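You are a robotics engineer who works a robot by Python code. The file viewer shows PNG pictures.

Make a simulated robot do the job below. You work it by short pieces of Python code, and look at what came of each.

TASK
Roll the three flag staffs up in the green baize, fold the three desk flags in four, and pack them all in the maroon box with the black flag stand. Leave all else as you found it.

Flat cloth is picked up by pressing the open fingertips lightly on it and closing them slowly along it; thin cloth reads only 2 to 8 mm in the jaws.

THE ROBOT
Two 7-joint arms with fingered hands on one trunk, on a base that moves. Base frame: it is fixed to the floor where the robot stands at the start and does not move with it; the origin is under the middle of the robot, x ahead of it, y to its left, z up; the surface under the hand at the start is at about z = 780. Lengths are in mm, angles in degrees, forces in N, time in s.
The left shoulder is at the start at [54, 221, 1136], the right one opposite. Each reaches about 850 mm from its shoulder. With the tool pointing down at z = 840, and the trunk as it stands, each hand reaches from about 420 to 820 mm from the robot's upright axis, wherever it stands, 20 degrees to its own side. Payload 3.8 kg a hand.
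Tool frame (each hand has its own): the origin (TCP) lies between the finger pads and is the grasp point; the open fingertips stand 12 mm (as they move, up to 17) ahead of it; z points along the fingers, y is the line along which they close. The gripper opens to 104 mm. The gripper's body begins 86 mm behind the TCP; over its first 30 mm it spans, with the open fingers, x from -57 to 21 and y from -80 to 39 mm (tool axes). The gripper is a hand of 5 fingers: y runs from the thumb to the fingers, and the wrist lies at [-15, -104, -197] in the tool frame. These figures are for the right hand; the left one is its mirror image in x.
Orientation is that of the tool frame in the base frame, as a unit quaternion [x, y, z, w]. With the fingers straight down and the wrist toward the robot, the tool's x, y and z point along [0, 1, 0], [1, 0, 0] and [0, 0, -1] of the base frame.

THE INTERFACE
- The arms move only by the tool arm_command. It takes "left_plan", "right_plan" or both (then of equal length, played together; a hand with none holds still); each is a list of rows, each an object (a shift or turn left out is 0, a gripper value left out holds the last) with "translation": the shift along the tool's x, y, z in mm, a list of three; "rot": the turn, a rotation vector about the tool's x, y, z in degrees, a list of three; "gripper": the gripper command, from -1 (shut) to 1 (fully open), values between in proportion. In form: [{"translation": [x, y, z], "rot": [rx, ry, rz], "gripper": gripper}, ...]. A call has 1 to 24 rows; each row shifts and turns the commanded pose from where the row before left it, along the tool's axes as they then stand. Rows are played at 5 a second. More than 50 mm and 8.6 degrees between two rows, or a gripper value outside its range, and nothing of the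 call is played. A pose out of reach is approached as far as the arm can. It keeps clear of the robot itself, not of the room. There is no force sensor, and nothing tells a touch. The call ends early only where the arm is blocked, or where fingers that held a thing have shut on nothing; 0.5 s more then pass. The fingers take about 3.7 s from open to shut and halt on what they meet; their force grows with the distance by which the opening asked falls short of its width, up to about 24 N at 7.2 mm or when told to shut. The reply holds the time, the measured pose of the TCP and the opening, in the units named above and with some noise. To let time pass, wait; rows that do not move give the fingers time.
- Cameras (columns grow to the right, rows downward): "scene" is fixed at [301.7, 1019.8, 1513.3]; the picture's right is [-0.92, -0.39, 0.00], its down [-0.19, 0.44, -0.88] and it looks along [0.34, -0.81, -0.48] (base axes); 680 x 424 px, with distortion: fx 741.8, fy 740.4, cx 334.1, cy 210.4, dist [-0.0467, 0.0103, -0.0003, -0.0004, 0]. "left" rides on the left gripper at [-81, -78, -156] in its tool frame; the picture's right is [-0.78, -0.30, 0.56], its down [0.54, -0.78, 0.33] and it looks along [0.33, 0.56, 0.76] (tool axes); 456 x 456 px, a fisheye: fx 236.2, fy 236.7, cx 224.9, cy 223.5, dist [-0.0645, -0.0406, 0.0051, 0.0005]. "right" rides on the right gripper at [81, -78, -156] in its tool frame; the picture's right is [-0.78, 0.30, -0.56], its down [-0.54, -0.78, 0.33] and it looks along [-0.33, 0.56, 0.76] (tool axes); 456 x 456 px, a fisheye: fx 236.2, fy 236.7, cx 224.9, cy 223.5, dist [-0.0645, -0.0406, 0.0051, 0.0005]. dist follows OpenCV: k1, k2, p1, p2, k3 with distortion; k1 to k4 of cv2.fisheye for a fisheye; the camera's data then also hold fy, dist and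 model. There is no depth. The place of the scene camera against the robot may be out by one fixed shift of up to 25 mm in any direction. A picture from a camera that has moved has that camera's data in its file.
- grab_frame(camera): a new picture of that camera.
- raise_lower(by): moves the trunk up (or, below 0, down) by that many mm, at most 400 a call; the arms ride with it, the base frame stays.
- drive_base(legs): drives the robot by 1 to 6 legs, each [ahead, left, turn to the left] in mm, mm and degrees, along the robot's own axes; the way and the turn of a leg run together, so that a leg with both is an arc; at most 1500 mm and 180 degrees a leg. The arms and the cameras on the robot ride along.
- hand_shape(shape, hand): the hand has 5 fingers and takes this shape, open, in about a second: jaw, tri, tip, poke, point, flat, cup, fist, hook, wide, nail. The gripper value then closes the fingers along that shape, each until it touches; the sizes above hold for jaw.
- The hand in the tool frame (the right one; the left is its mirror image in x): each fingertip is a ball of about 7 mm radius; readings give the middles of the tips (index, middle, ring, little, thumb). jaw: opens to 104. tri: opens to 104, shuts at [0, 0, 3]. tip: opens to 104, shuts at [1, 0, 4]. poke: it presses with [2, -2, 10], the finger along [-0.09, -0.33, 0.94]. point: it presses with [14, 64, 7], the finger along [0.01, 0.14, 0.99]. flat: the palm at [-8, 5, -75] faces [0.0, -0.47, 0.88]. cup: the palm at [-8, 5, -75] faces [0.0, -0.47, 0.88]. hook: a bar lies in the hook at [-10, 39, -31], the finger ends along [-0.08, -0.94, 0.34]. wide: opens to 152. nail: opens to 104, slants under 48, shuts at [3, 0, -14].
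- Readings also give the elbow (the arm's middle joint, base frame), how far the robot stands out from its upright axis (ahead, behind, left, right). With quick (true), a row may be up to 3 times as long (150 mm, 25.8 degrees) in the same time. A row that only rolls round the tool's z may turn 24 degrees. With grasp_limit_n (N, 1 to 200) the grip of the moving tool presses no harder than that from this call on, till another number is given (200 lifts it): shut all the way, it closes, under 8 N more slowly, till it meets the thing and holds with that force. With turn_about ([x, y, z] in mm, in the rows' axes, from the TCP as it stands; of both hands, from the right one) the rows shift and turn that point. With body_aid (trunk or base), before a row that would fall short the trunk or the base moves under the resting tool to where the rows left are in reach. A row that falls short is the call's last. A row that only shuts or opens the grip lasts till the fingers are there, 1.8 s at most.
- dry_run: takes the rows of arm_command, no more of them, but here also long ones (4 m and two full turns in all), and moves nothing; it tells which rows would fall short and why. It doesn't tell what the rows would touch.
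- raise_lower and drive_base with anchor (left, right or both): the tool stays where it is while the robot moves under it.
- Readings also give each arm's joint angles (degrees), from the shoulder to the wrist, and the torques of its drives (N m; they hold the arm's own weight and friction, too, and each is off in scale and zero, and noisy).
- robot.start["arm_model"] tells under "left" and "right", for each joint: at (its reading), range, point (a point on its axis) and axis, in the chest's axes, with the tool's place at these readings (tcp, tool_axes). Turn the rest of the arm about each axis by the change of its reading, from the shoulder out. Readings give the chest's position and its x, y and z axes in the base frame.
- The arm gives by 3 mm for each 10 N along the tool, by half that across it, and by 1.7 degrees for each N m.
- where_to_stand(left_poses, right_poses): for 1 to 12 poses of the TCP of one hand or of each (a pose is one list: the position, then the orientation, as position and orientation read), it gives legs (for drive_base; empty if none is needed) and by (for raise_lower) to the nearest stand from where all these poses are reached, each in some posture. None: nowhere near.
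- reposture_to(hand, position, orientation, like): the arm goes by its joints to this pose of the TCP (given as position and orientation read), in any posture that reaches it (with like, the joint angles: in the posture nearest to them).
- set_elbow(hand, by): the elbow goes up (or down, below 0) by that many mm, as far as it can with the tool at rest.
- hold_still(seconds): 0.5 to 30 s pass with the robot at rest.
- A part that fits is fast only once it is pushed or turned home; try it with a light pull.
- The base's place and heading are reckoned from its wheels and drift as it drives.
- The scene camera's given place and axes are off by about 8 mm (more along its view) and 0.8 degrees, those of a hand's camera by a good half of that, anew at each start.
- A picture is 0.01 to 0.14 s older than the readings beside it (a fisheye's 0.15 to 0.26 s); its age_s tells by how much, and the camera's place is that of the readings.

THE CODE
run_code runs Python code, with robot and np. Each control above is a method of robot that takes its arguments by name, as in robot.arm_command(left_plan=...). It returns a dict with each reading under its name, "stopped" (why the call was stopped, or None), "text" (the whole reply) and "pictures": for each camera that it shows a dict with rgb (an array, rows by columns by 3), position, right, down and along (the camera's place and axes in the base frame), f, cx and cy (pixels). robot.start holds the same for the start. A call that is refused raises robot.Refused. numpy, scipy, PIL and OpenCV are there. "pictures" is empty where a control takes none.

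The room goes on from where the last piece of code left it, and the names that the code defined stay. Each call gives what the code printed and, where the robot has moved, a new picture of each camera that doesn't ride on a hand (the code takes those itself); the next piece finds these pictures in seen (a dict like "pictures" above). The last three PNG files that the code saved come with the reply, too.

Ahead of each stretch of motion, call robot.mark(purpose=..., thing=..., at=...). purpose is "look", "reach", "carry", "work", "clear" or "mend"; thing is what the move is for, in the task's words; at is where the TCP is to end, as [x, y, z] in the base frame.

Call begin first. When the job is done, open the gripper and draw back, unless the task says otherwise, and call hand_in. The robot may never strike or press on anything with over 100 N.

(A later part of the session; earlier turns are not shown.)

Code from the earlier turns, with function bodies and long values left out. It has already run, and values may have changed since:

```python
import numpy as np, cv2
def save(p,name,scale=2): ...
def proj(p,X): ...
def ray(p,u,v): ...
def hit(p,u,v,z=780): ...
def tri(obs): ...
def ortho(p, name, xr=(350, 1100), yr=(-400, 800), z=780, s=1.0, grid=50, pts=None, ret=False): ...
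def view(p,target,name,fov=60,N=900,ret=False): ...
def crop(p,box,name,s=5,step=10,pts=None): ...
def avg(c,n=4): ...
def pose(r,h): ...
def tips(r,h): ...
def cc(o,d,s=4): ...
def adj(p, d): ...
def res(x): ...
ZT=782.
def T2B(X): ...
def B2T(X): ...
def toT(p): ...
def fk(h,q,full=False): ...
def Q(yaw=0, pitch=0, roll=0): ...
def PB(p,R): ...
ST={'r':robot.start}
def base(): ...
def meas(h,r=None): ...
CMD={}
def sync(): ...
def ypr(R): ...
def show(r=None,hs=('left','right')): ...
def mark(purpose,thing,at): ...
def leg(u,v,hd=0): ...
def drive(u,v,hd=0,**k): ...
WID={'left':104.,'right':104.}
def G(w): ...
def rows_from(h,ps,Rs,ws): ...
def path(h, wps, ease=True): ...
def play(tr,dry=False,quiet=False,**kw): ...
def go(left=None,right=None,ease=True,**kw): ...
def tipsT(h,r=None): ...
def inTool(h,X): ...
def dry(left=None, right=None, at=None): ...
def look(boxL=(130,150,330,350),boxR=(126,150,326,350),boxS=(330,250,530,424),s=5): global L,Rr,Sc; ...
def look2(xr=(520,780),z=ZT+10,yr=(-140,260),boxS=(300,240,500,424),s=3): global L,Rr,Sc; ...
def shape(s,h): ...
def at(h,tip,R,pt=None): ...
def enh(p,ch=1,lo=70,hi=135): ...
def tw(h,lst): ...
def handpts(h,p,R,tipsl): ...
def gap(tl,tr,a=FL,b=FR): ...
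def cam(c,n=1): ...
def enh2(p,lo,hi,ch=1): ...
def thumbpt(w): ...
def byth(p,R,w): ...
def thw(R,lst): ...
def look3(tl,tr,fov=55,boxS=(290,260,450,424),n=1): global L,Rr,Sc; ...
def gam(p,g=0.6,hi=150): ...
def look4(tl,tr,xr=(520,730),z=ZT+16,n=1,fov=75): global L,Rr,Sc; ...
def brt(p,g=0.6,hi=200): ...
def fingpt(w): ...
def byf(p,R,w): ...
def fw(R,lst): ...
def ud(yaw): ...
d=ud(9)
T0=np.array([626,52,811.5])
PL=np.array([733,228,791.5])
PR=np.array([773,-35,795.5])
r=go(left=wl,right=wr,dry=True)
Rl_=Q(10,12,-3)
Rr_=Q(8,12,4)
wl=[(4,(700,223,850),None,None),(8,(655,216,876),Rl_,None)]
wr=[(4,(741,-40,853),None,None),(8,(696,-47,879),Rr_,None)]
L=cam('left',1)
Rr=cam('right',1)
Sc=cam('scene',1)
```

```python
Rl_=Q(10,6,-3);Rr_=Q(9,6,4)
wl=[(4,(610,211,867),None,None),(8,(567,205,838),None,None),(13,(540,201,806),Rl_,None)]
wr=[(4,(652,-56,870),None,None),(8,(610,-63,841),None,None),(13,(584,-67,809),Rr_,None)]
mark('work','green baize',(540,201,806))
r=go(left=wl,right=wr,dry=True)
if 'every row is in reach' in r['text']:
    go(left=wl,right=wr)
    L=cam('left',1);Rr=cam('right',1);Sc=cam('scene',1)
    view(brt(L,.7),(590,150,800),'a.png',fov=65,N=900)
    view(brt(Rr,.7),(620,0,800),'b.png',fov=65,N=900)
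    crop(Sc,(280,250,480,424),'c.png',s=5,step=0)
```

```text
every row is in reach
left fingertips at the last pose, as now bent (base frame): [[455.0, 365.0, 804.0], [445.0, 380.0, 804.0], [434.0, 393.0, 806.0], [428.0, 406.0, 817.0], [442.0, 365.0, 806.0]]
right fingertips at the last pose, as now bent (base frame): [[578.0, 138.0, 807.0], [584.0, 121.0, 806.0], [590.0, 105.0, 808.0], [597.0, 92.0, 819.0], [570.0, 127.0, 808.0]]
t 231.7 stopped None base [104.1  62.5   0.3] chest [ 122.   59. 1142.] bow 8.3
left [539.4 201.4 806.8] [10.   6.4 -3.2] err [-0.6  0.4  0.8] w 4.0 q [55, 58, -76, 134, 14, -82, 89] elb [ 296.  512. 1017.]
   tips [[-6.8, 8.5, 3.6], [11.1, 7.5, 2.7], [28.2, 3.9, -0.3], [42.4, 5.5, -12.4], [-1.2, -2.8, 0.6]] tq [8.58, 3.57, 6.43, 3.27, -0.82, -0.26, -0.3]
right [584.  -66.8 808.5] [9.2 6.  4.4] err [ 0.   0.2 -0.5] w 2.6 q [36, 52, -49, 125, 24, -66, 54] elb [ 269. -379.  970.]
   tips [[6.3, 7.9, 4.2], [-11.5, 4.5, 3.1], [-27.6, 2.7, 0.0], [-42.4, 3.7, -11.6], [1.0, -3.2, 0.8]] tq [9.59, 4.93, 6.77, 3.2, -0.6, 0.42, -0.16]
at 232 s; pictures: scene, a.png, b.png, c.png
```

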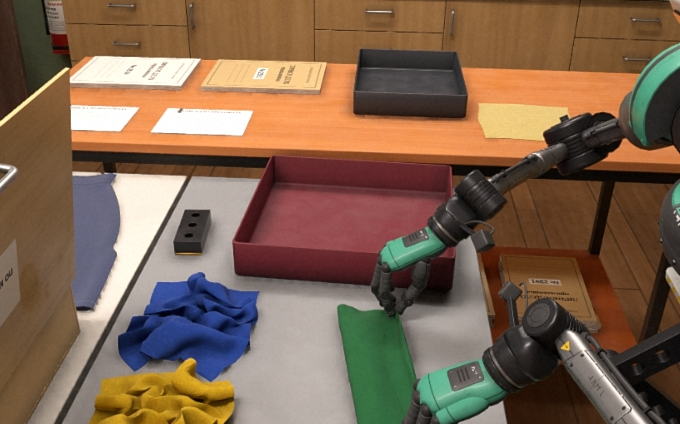

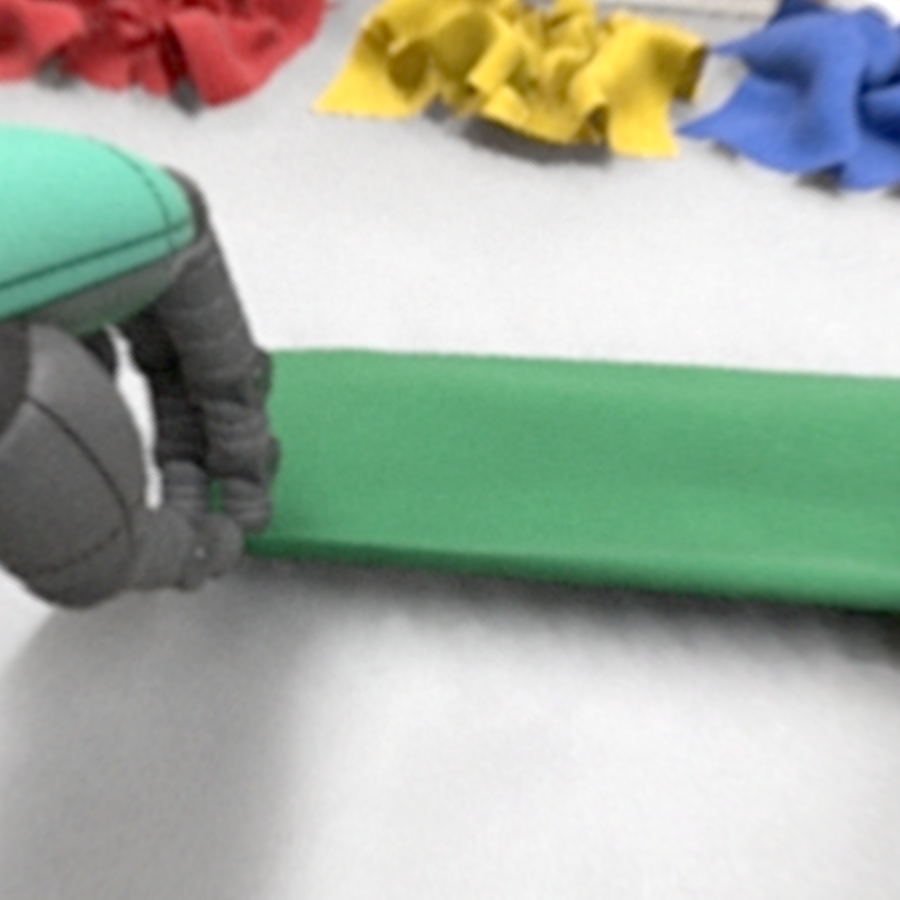

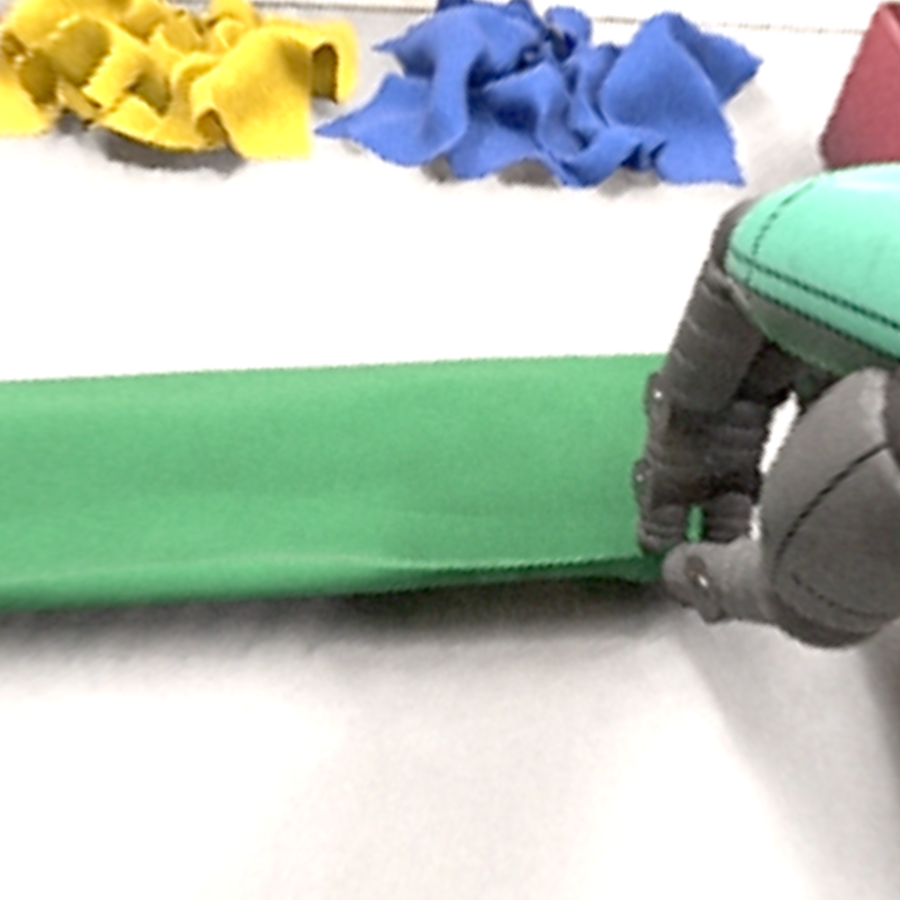

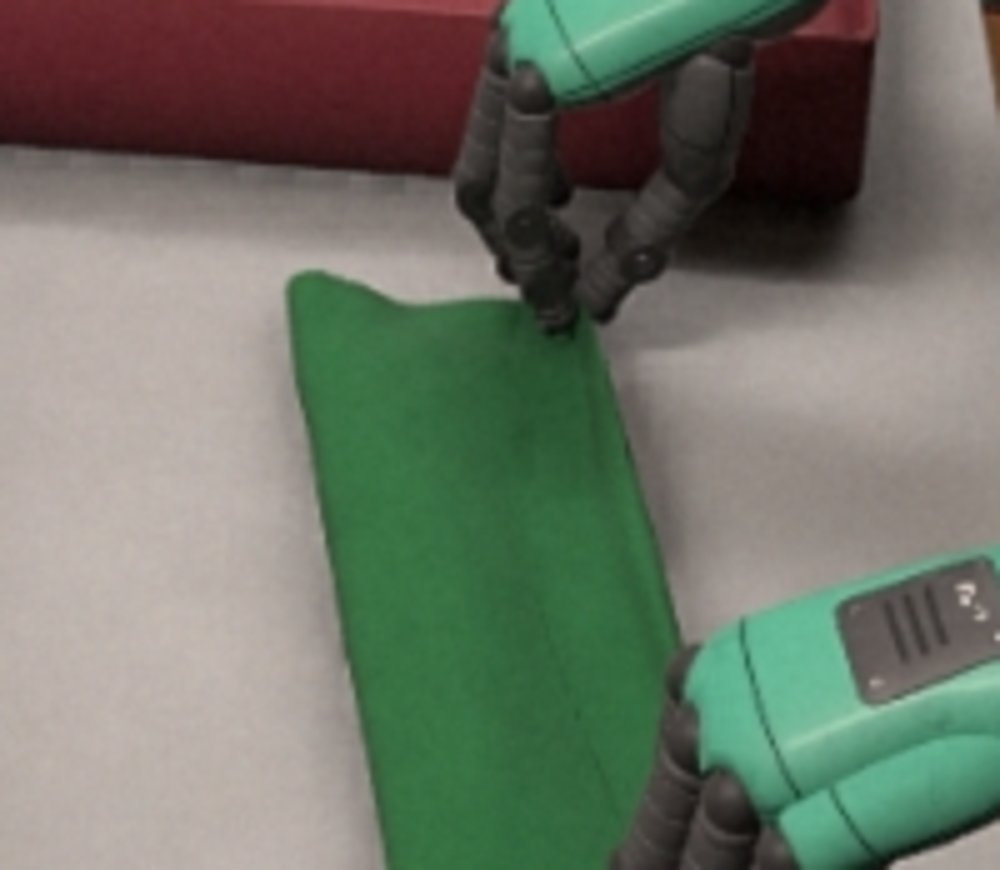

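```python
pl,_=CMD['left'];pr,_=CMD['right'];d=ud(10)
wl=[(2,pl+4*d+[0,0,-7],None,0),(5,pl+0*d+[0,0,-6],None,18),(8,pl+[-2,8,28],None,26),(14,(575,300,880),Q(0,15,-4),26),(20,None,None,None)]
wr=[(2,pr+4*d+[0,0,-7],None,0),(5,pr+0*d+[0,0,-6],None,18),(8,pr+[0,4,30],None,34),(14,(600,30,860),Q(10,3,4),66),(18,(608,66,850),Q(10,0,3),84),(20,None,None,84)]
print(gap(path('left',wl),path('right',wr),np.array(ST['r']['left_fingertips']),np.array(ST['r']['right_fingertips'])))
mark('clear','green baize',(608,66,850))
r=go(left=wl,right=wr,dry=True)
if 'every row is in reach' in r['text']:
    go(left=wl,right=wr)
    L=cam('left',2);Rr=cam('right',2);Sc=cam('scene',2)
    ortho(brt(Rr,.8),'a.png',xr=(500,720),yr=(-120,260),z=ZT+10,s=3,grid=20)
    view(brt(L,.7),(590,170,795),'b.png',fov=55,N=900)
    ortho(brt(Sc,.8),'c.png',xr=(500,720),yr=(-120,180),z=ZT+12,s=3.5,grid=20)
```

```text
[ 71.  71.  71.  71.  71.  72.  74.  75.  79.  85.  92.  98. 101. 100.
  91.  82.  74.  69.  69.  69.]
every row is in reach
left fingertips at the last pose, as now bent (base frame): [[456.0, 468.0, 880.0], [448.0, 485.0, 879.0], [440.0, 500.0, 880.0], [434.0, 513.0, 891.0], [442.0, 470.0, 879.0]]
right fingertips at the last pose, as now bent (base frame): [[557.0, 271.0, 847.0], [563.0, 255.0, 847.0], [569.0, 239.0, 849.0], [577.0, 226.0, 860.0], [549.0, 261.0, 850.0]]
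t 235.8 stopped None base [104.1  62.5   0.3] chest [ 122.   59. 1142.] bow 8.3
left [573.9 300.8 880.7] [-0.1 15.  -3.9] err [-1.1  0.8  0.7] w 26.4 q [58, 85, -69, 138, 24, -52, 76] elb [ 206.  569. 1111.]
   tips [[-6.2, 19.7, 3.9], [11.2, 19.6, 4.4], [28.0, 21.1, 0.5], [43.2, 23.0, -11.4], [0.1, -20.7, 3.3]] tq [6.44, 5.83, 7.12, 1.88, -0.71, 0.24, -0.21]
right [608.4  66.1 850. ] [10.   0.1  3.2] err [0.4 0.1 0. ] w 84.2 q [53, 24, -58, 110, 24, -86, 54] elb [ 367. -258.  950.]
   tips [[5.9, 48.4, 3.5], [-11.4, 47.6, 4.2], [-27.7, 50.0, 0.5], [-43.2, 50.0, -14.8], [-0.3, -50.2, 2.5]] tq [11.82, -0.88, 6.15, 3.74, -0.59, 0.62, -0.09]
at 236 s; pictures: scene, a.png, b.png, c.png
```

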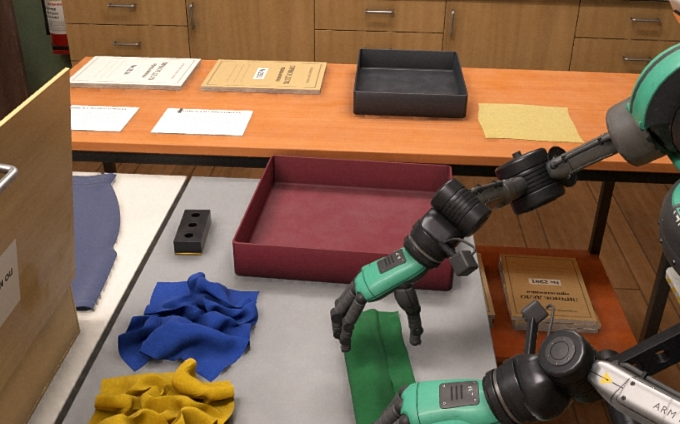

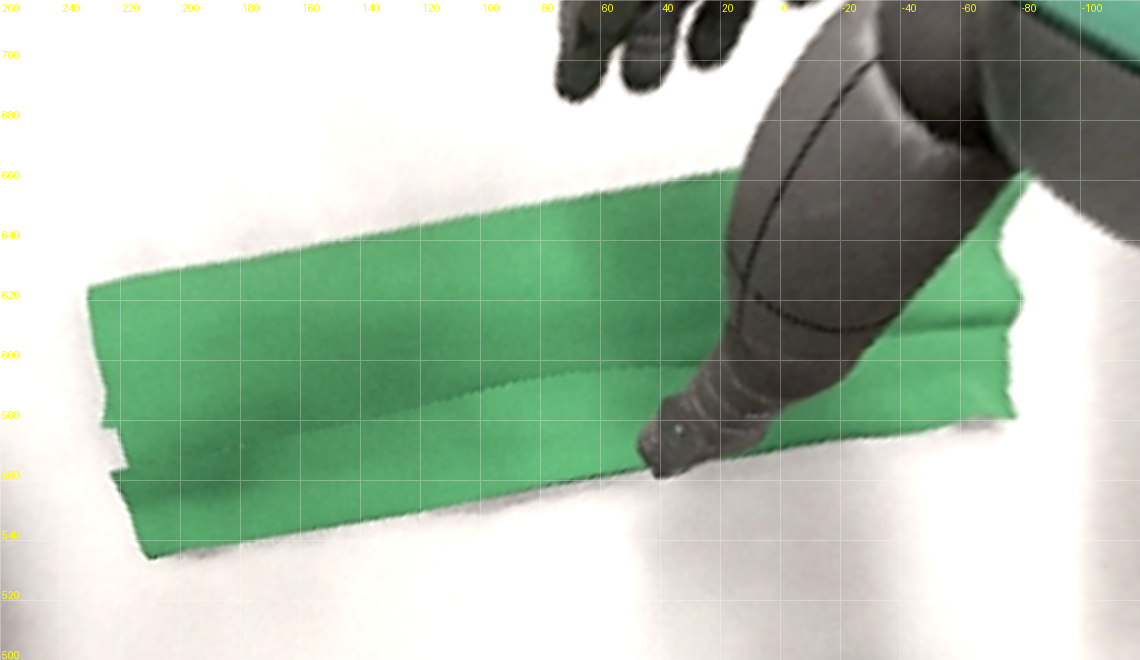

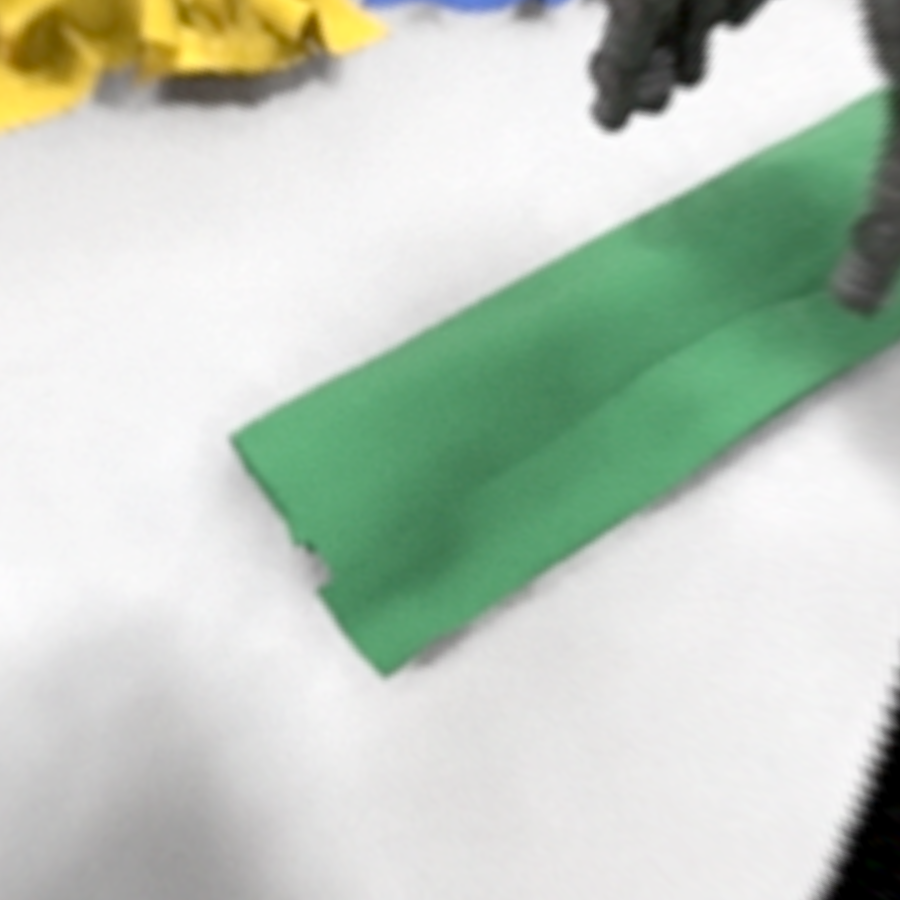

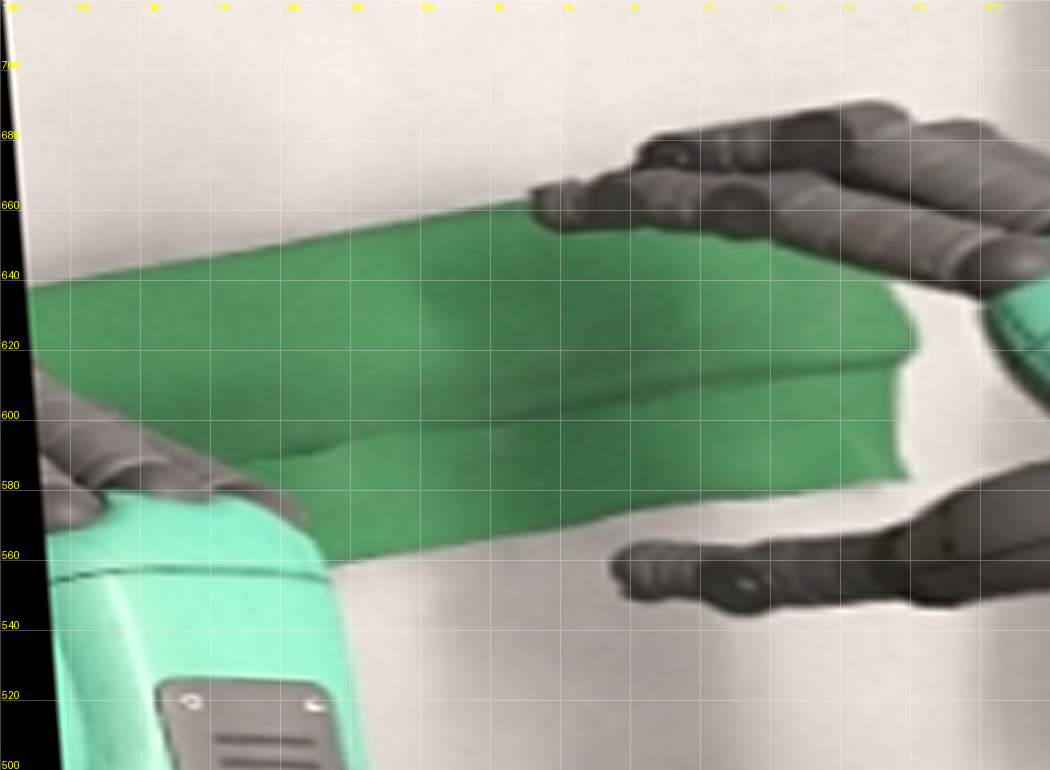

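```python
d=ud(10);Rw=Q(10,17,3);T0=np.array([601,66,0.])
Z=lambda z:np.array([0,0,z])
wr=thw(Rw,[(4,T0+2*d+Z(814),84),(6,T0-5*d+Z(797.5),84),(9,T0-38*d+Z(794.5),84),(13,T0-78*d+Z(792.5),84),(15,T0-80*d+Z(812),84)])
Rg=Q(10,2,3)
wr+=[(20,byth(T0-8*d+Z(824),Rg,66),Rg,66)]
mark('work','green baize',wr[3][1])
r=go(right=wr,dry=True)
if 'every row is in reach' in r['text']:
    go(right=wr)
    L=cam('left',2);Rr=cam('right',2);Sc=cam('scene',2)
    ortho(brt(Rr,.8),'a.png',xr=(480,700),yr=(-120,260),z=ZT+10,s=3,grid=20)
    view(brt(L,.7),(580,170,795),'b.png',fov=55,N=900)
    ortho(brt(Sc,.8),'c.png',xr=(480,700),yr=(-120,180),z=ZT+12,s=3.5,grid=20)
```

```text
every row is in reach
right fingertips at the last pose, as now bent (base frame): [[614.0, 304.0, 826.0], [623.0, 288.0, 825.0], [632.0, 275.0, 828.0], [640.0, 261.0, 843.0], [531.0, 251.0, 824.0]]
t 240.3 stopped None base [104.1  62.5   0.3] chest [ 122.   59. 1142.] bow 8.3
right [633.7  71.7 828.4] [10.2  1.8  3.3] err [0.8 0.2 0.5] w 61.8 q [52, 22, -58, 104, 21, -80, 52] elb [ 366. -249.  944.]
   tips [[5.9, 38.4, 4.2], [-10.9, 40.7, 3.9], [-28.0, 41.9, 0.2], [-42.7, 42.5, -11.4], [-0.2, -34.2, 2.9]] tq [12.87, -0.82, 6.09, 4.36, -0.62, 0.65, -0.07]
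at 240 s; pictures: scene, a.png, b.png, c.png
```

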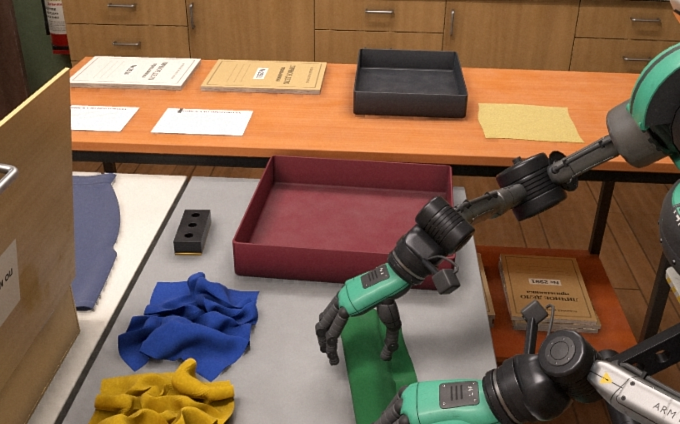

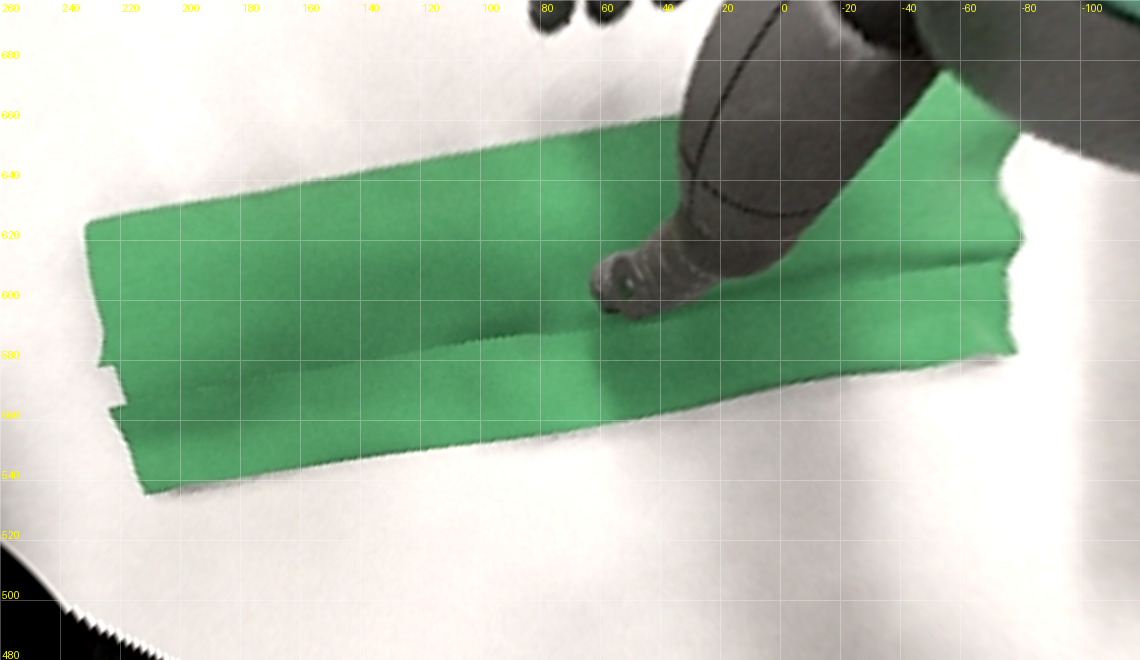

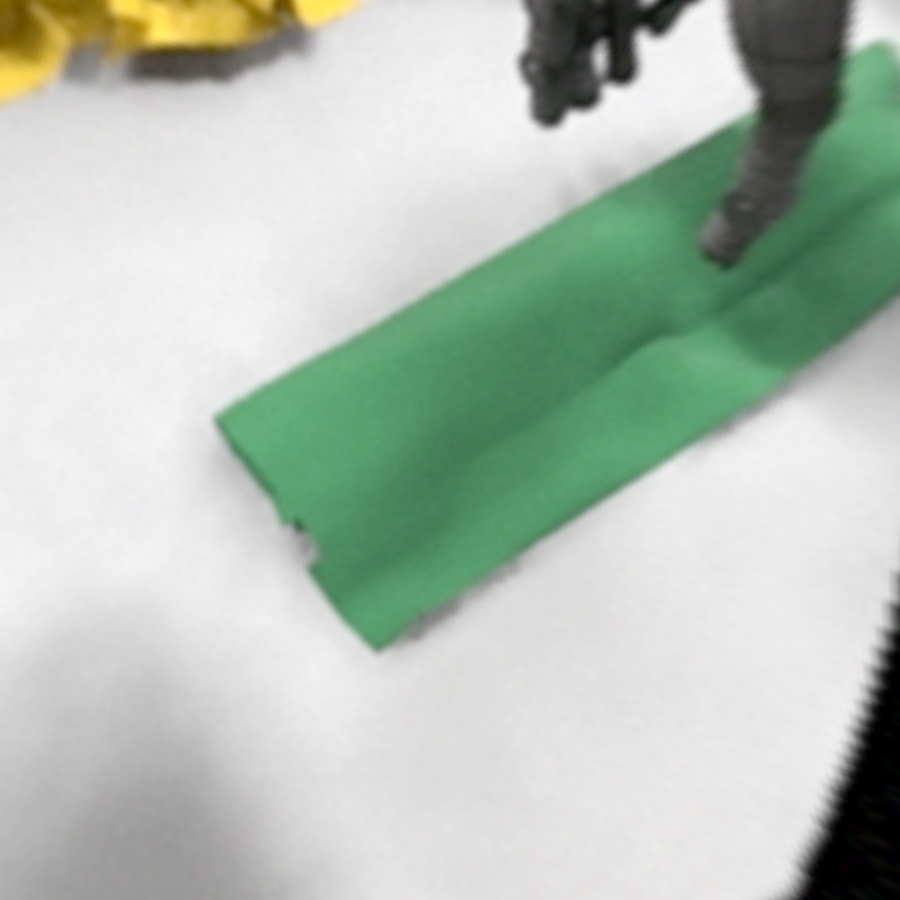

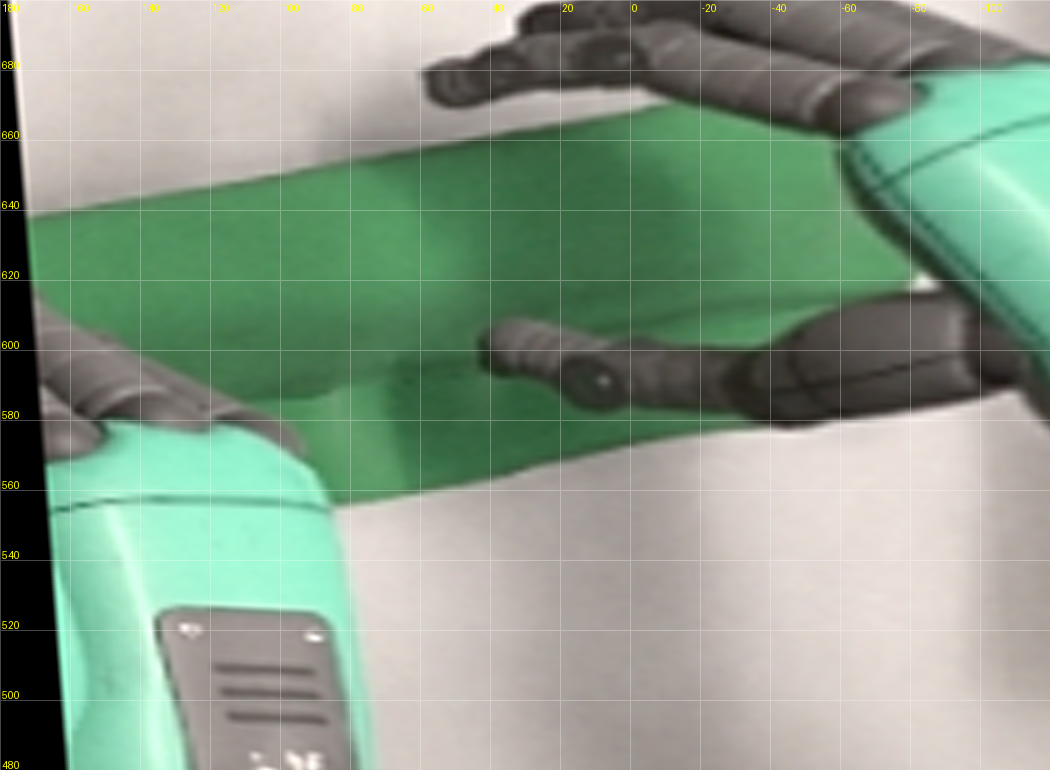

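```python
Rg=Q(10,-1,3);d=ud(10)
C=np.array([633,70,796.])
wr=[(2,C+Z(16),Rg,58),(5,C,Rg,58),(11,C-3*d,Rg,30),(14,None,None,22)]
mark('reach','green baize',C)
go(right=wr,grasp_limit_n=5)
L=cam('left',1);Rr=cam('right',1);Sc=cam('scene',1)
view(brt(Rr,.7),(620,110,795),'a.png',fov=70,N=900)
view(brt(L,.7),(600,140,795),'b.png',fov=55,N=900)
crop(Sc,(280,250,480,424),'c.png',s=5,step=0)
```

```text
t 243.9 stopped None base [104.1  62.5   0.3] chest [ 122.   59. 1142.] bow 8.3
right [631.4  70.2 797.1] [10.2 -0.7  3. ] err [1.4 0.8 1.1] w 44.2 q [50, 22, -59, 101, 21, -78, 52] elb [ 361. -246.  937.]
   tips [[5.0, 29.1, 4.3], [-11.0, 29.3, 3.5], [-28.1, 28.6, 1.5], [-43.1, 25.4, -11.7], [0.7, -30.1, 2.9]] tq [10.7, -0.37, 4.61, 3.56, -0.01, 0.16, -0.09]
at 244 s; pictures: scene, a.png, b.png, c.png
```

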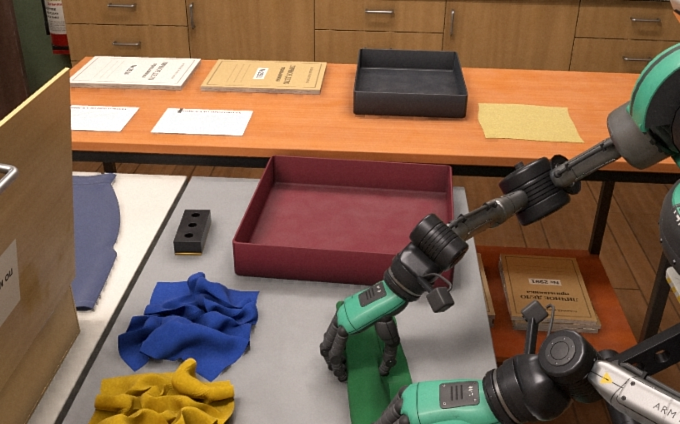

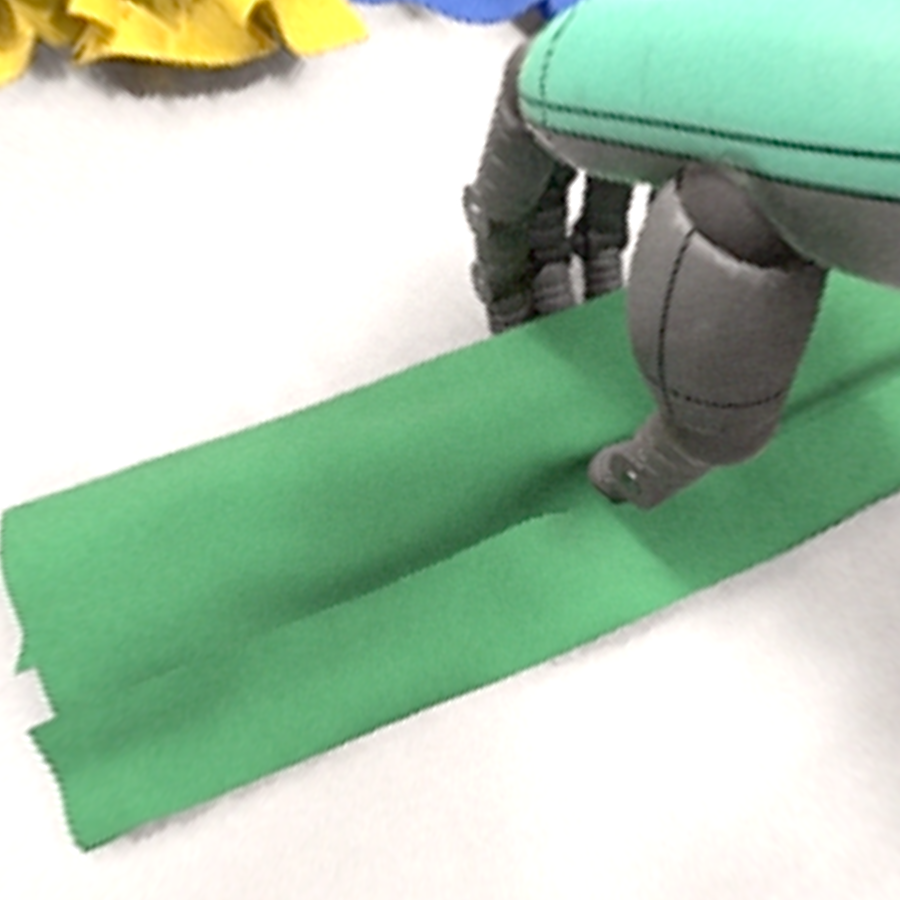

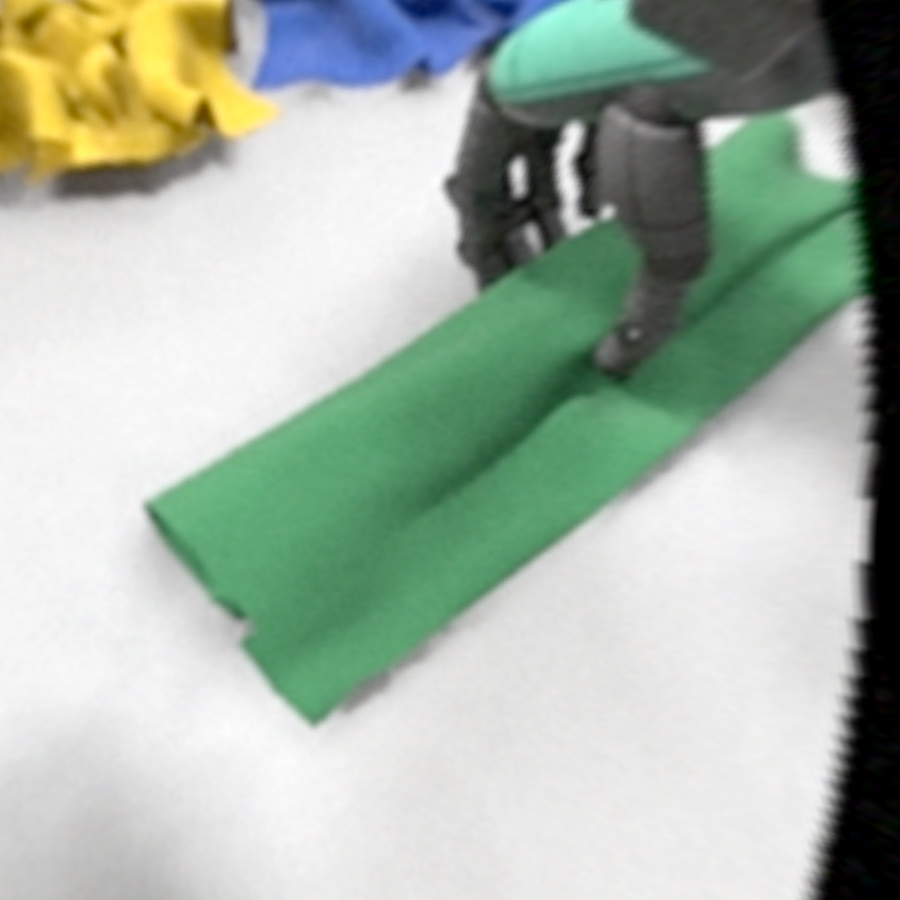

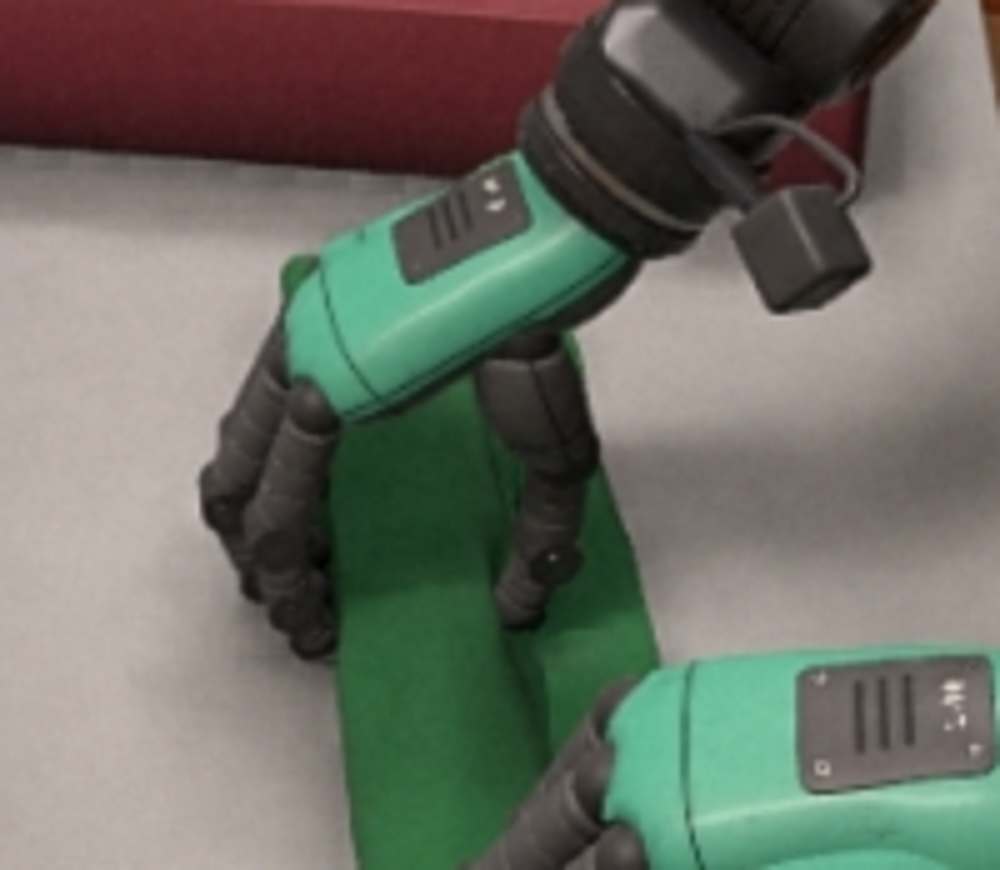

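```python
pr,_=CMD['right']
mark('carry','green baize roll',pr+Z(30))
go(right=[(2,pr+Z(3),None,20),(4,pr+Z(4),None,20),(8,pr+Z(30),None,20)],ease=False)
L=cam('left',1);Rr=cam('right',1);Sc=cam('scene',1)
view(brt(Rr,.7),(620,110,815),'a.png',fov=70,N=900)
view(brt(L,.7),(600,140,815),'b.png',fov=55,N=900)
crop(Sc,(280,240,480,424),'c.png',s=5,step=0)
```

```text
STOPPED time_s: 245.8
left_position: [443.9, 472.1, 880.7]
left_orientation: [0.579, 0.804, 0.087, 0.103]
left_width: 26.4
left_shape: jaw
left_fingertips: [[-6.2, 19.7, 3.9], [11.2, 19.6, 4.4], [28.0, 21.1, 0.5], [43.2, 23.0, -11.4], [0.1, -20.7, 3.3]]
left_joint angles: [58.2, 85.3, -68.7, 137.5, 24.2, -51.5, 75.9]
left_joint torques: [6.43, 5.81, 6.96, 1.83, -0.72, 0.2, -0.21]
left_elbow: [9.0, 605.0, 1111.0]
right_position: [573.5, 272.3, 826.5]
right_orientation: [0.506, 0.862, 0.007, -0.027]
right_width: 27.9
right_shape: jaw
right_fingertips: [[5.7, 22.9, 4.4], [-10.7, 24.1, 3.7], [-27.7, 19.8,
t 245.8 stopped stopped in row 8 (right hand): the held thing left the tool; the commanded pose is now the measured one base [104.1  62.5   0.3] chest [ 122.   59. 1142.] bow 8.3
right [631.   69.7 826.5] [10.1 -0.9  3.1] err [1.  0.2 0.5] w 27.9 q [53, 22, -58, 103, 24, -82, 52] elb [ 370. -247.  947.]
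   tips [[5.7, 22.9, 4.4], [-10.7, 24.1, 3.7], [-27.7, 19.8, 0.4], [-42.4, 21.2, -12.3], [0.0, -21.0, 2.9]] tq [13.09, -0.78, 6.19, 3.88, -0.39, 0.47, -0.13]
at 246 s; pictures: scene, a.png, b.png, c.png
```

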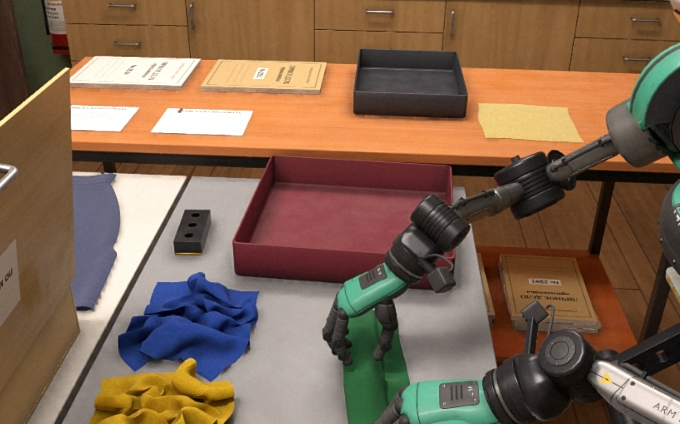

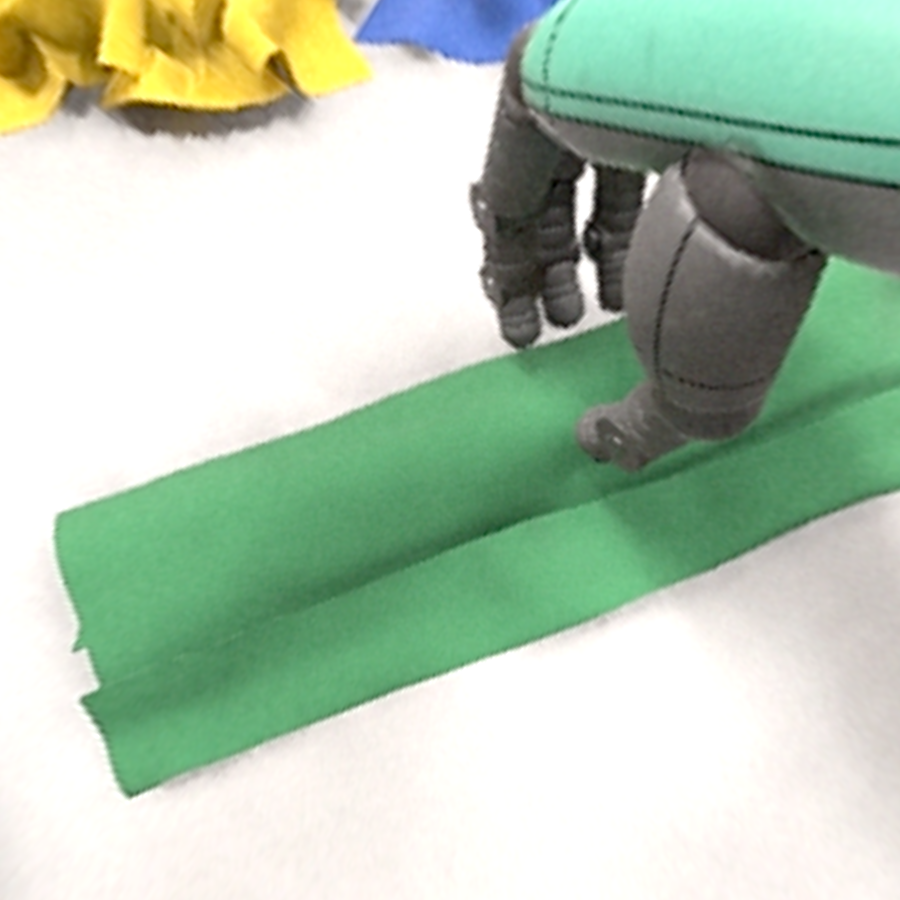

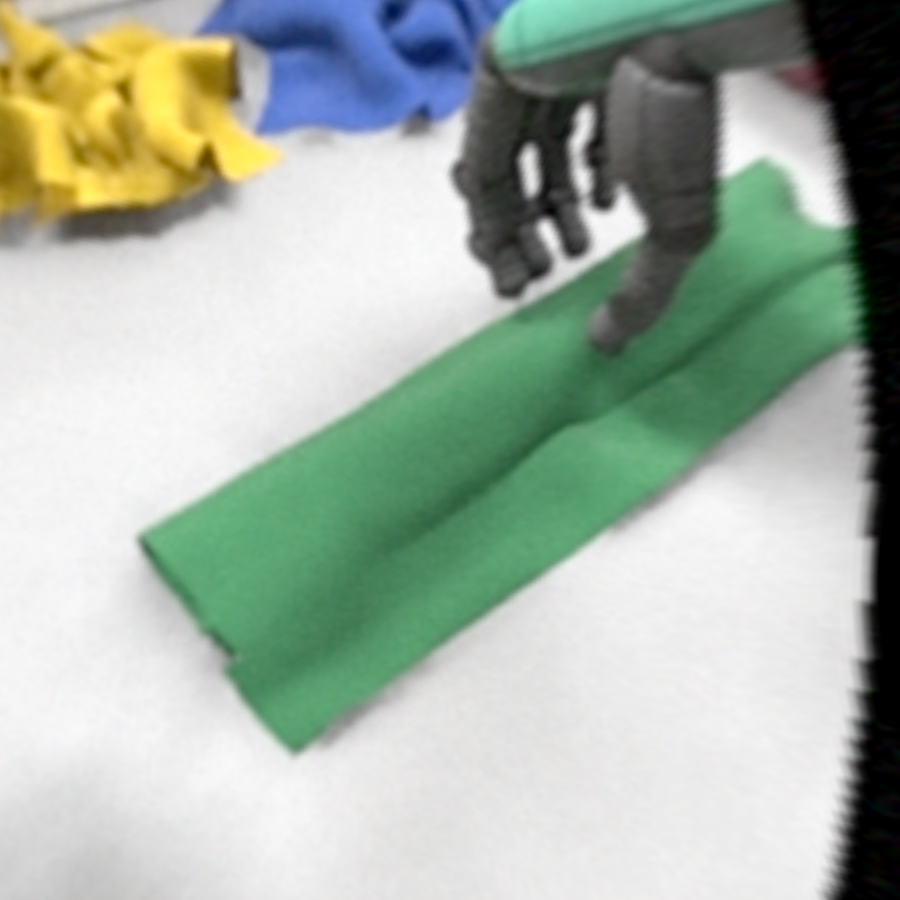

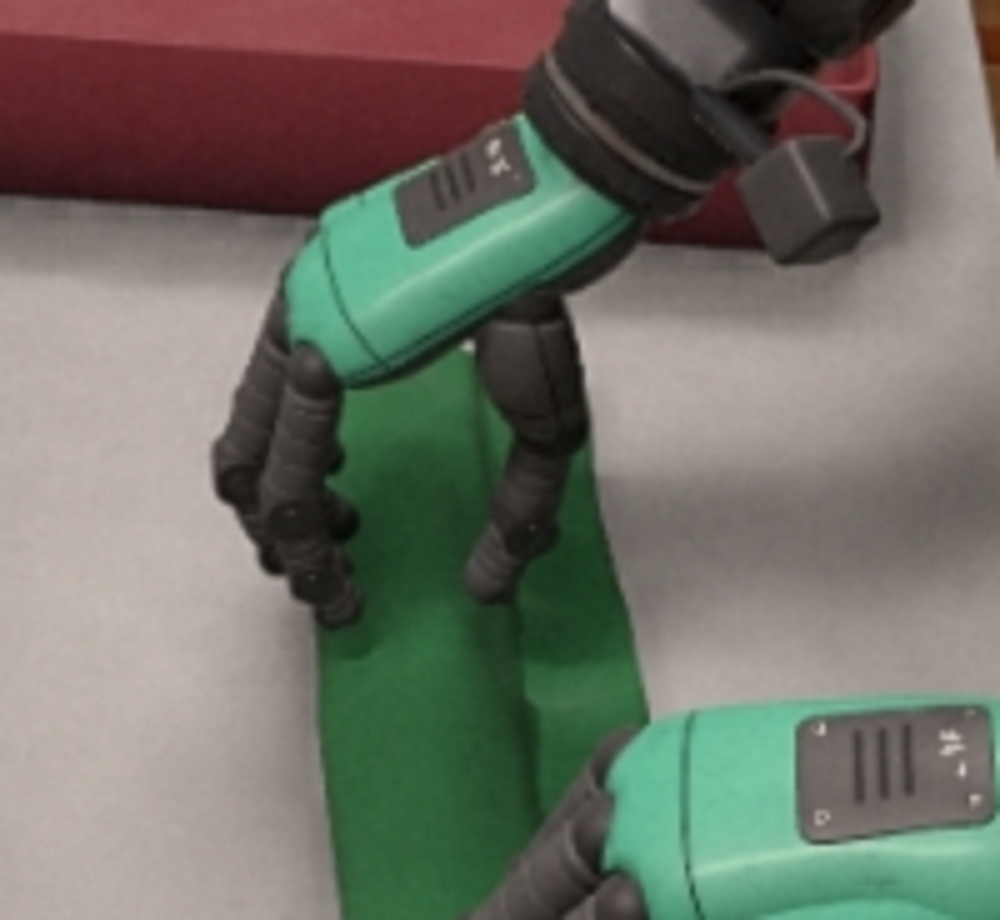

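```python
L=cam('left',3);Rr=cam('right',3);Sc=cam('scene',3)
ortho(brt(Rr,.9),'a.png',xr=(510,690),yr=(-120,260),z=ZT+10,s=3,grid=10)
ortho(brt(L,.9),'b.png',xr=(510,690),yr=(20,260),z=ZT+10,s=4.5,grid=10)
ortho(brt(Sc,.9),'c.png',xr=(510,690),yr=(-120,180),z=ZT+12,s=3.5,grid=10)
print(L['position'],Rr['position'])
```

```text
[ 456.2731537   231.8233334  1019.26715609] [548.31959089 127.99719609 988.93597251]
at 246 s; pictures: a.png, b.png, c.png
```

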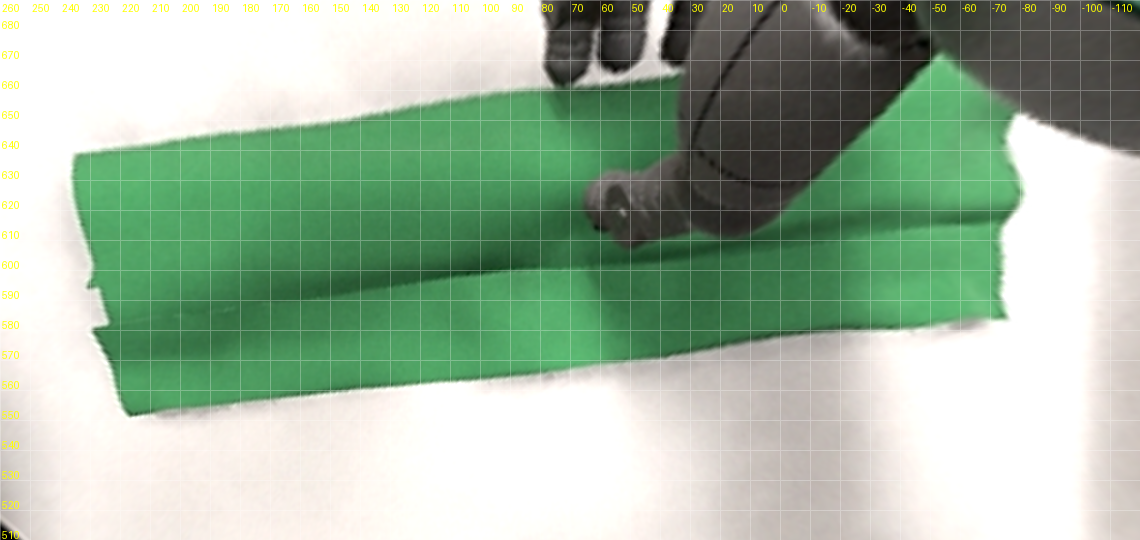

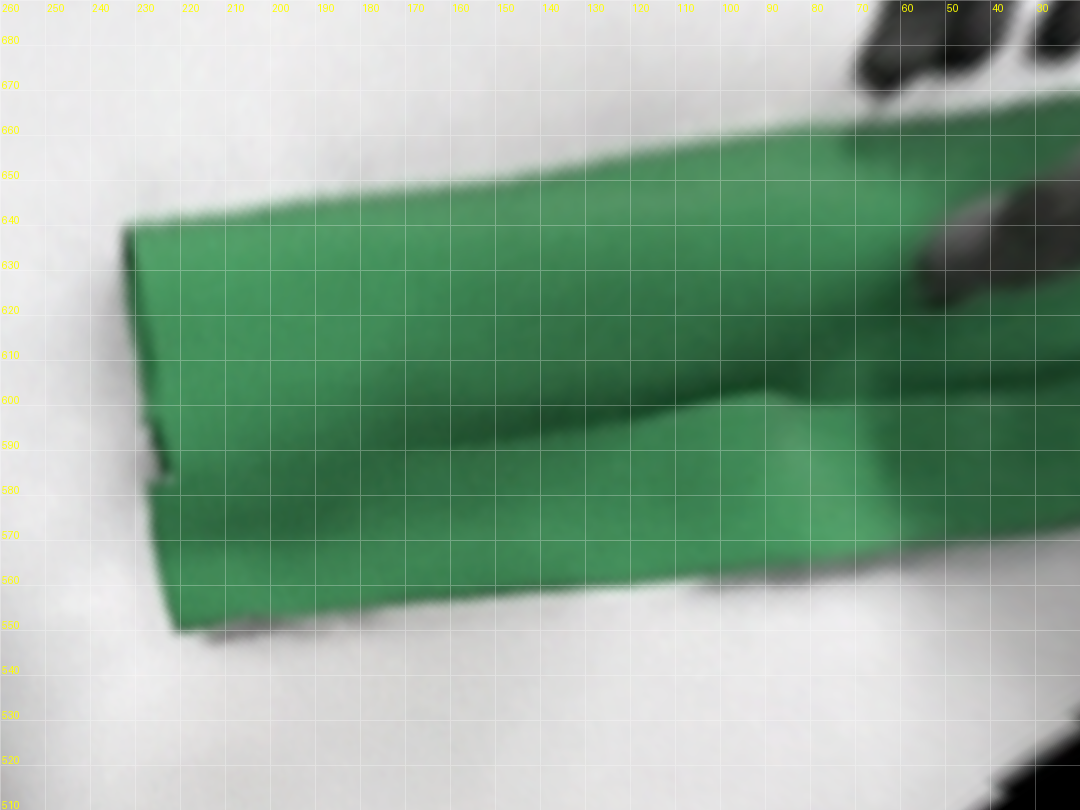

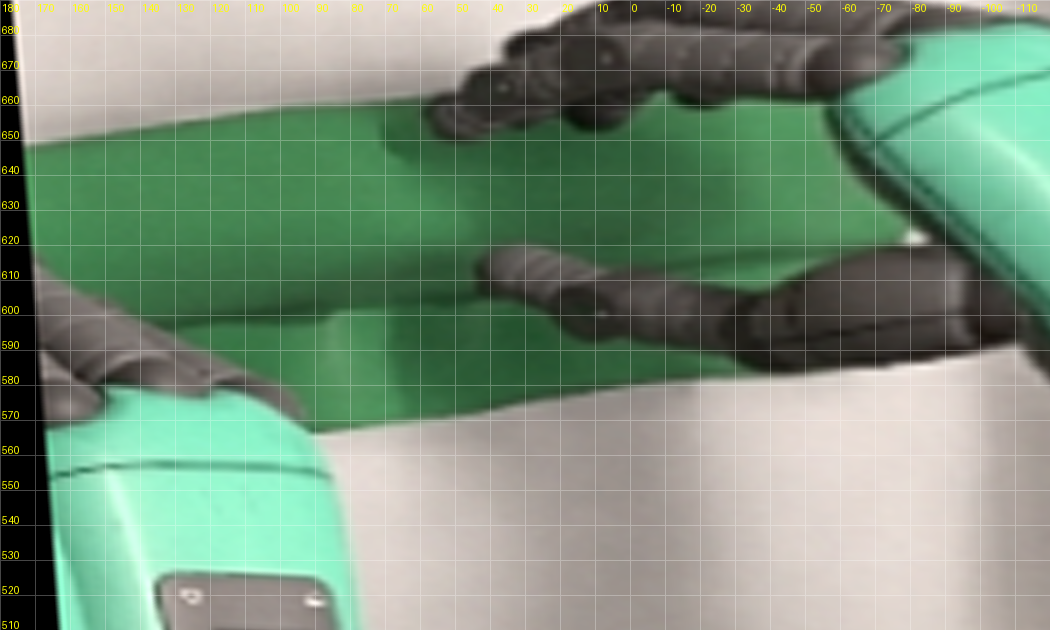

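```python
Rg=Q(7,-2.5,3);d=ud(7);WID['right']=28.
C=np.array([639.5,79,795.8])
wr=[(5,C+Z(27),Rg,55),(8,C,Rg,55),(16,C-5*d,Rg,10),(19,None,None,0)]
mark('mend','green baize roll',C)
go(right=wr,grasp_limit_n=14)
L=cam('left',1);Rr=cam('right',1);Sc=cam('scene',1)
view(brt(Rr,.7),(625,120,795),'a.png',fov=70,N=900)
view(brt(L,.7),(615,150,795),'b.png',fov=55,N=900)
crop(Sc,(280,250,480,424),'c.png',s=5,step=0)
```

```text
t 250.7 stopped None base [104.1  62.5   0.3] chest [ 122.   59. 1143.] bow 8.3
right [635.8  79.1 797.9] [ 7.  -2.1  3.3] err [1.3 0.7 2.1] w 41.9 q [52, 19, -59, 98, 20, -80, 54] elb [ 367. -232.  939.]
   tips [[5.6, 29.2, 4.4], [-11.2, 27.9, 2.5], [-28.3, 25.8, 1.5], [-43.4, 23.7, -12.0], [0.8, -30.5, 3.2]] tq [10.22, -0.23, 4.09, 2.9, 0.05, -0.15, -0.15]
at 251 s; pictures: scene, a.png, b.png, c.png
```

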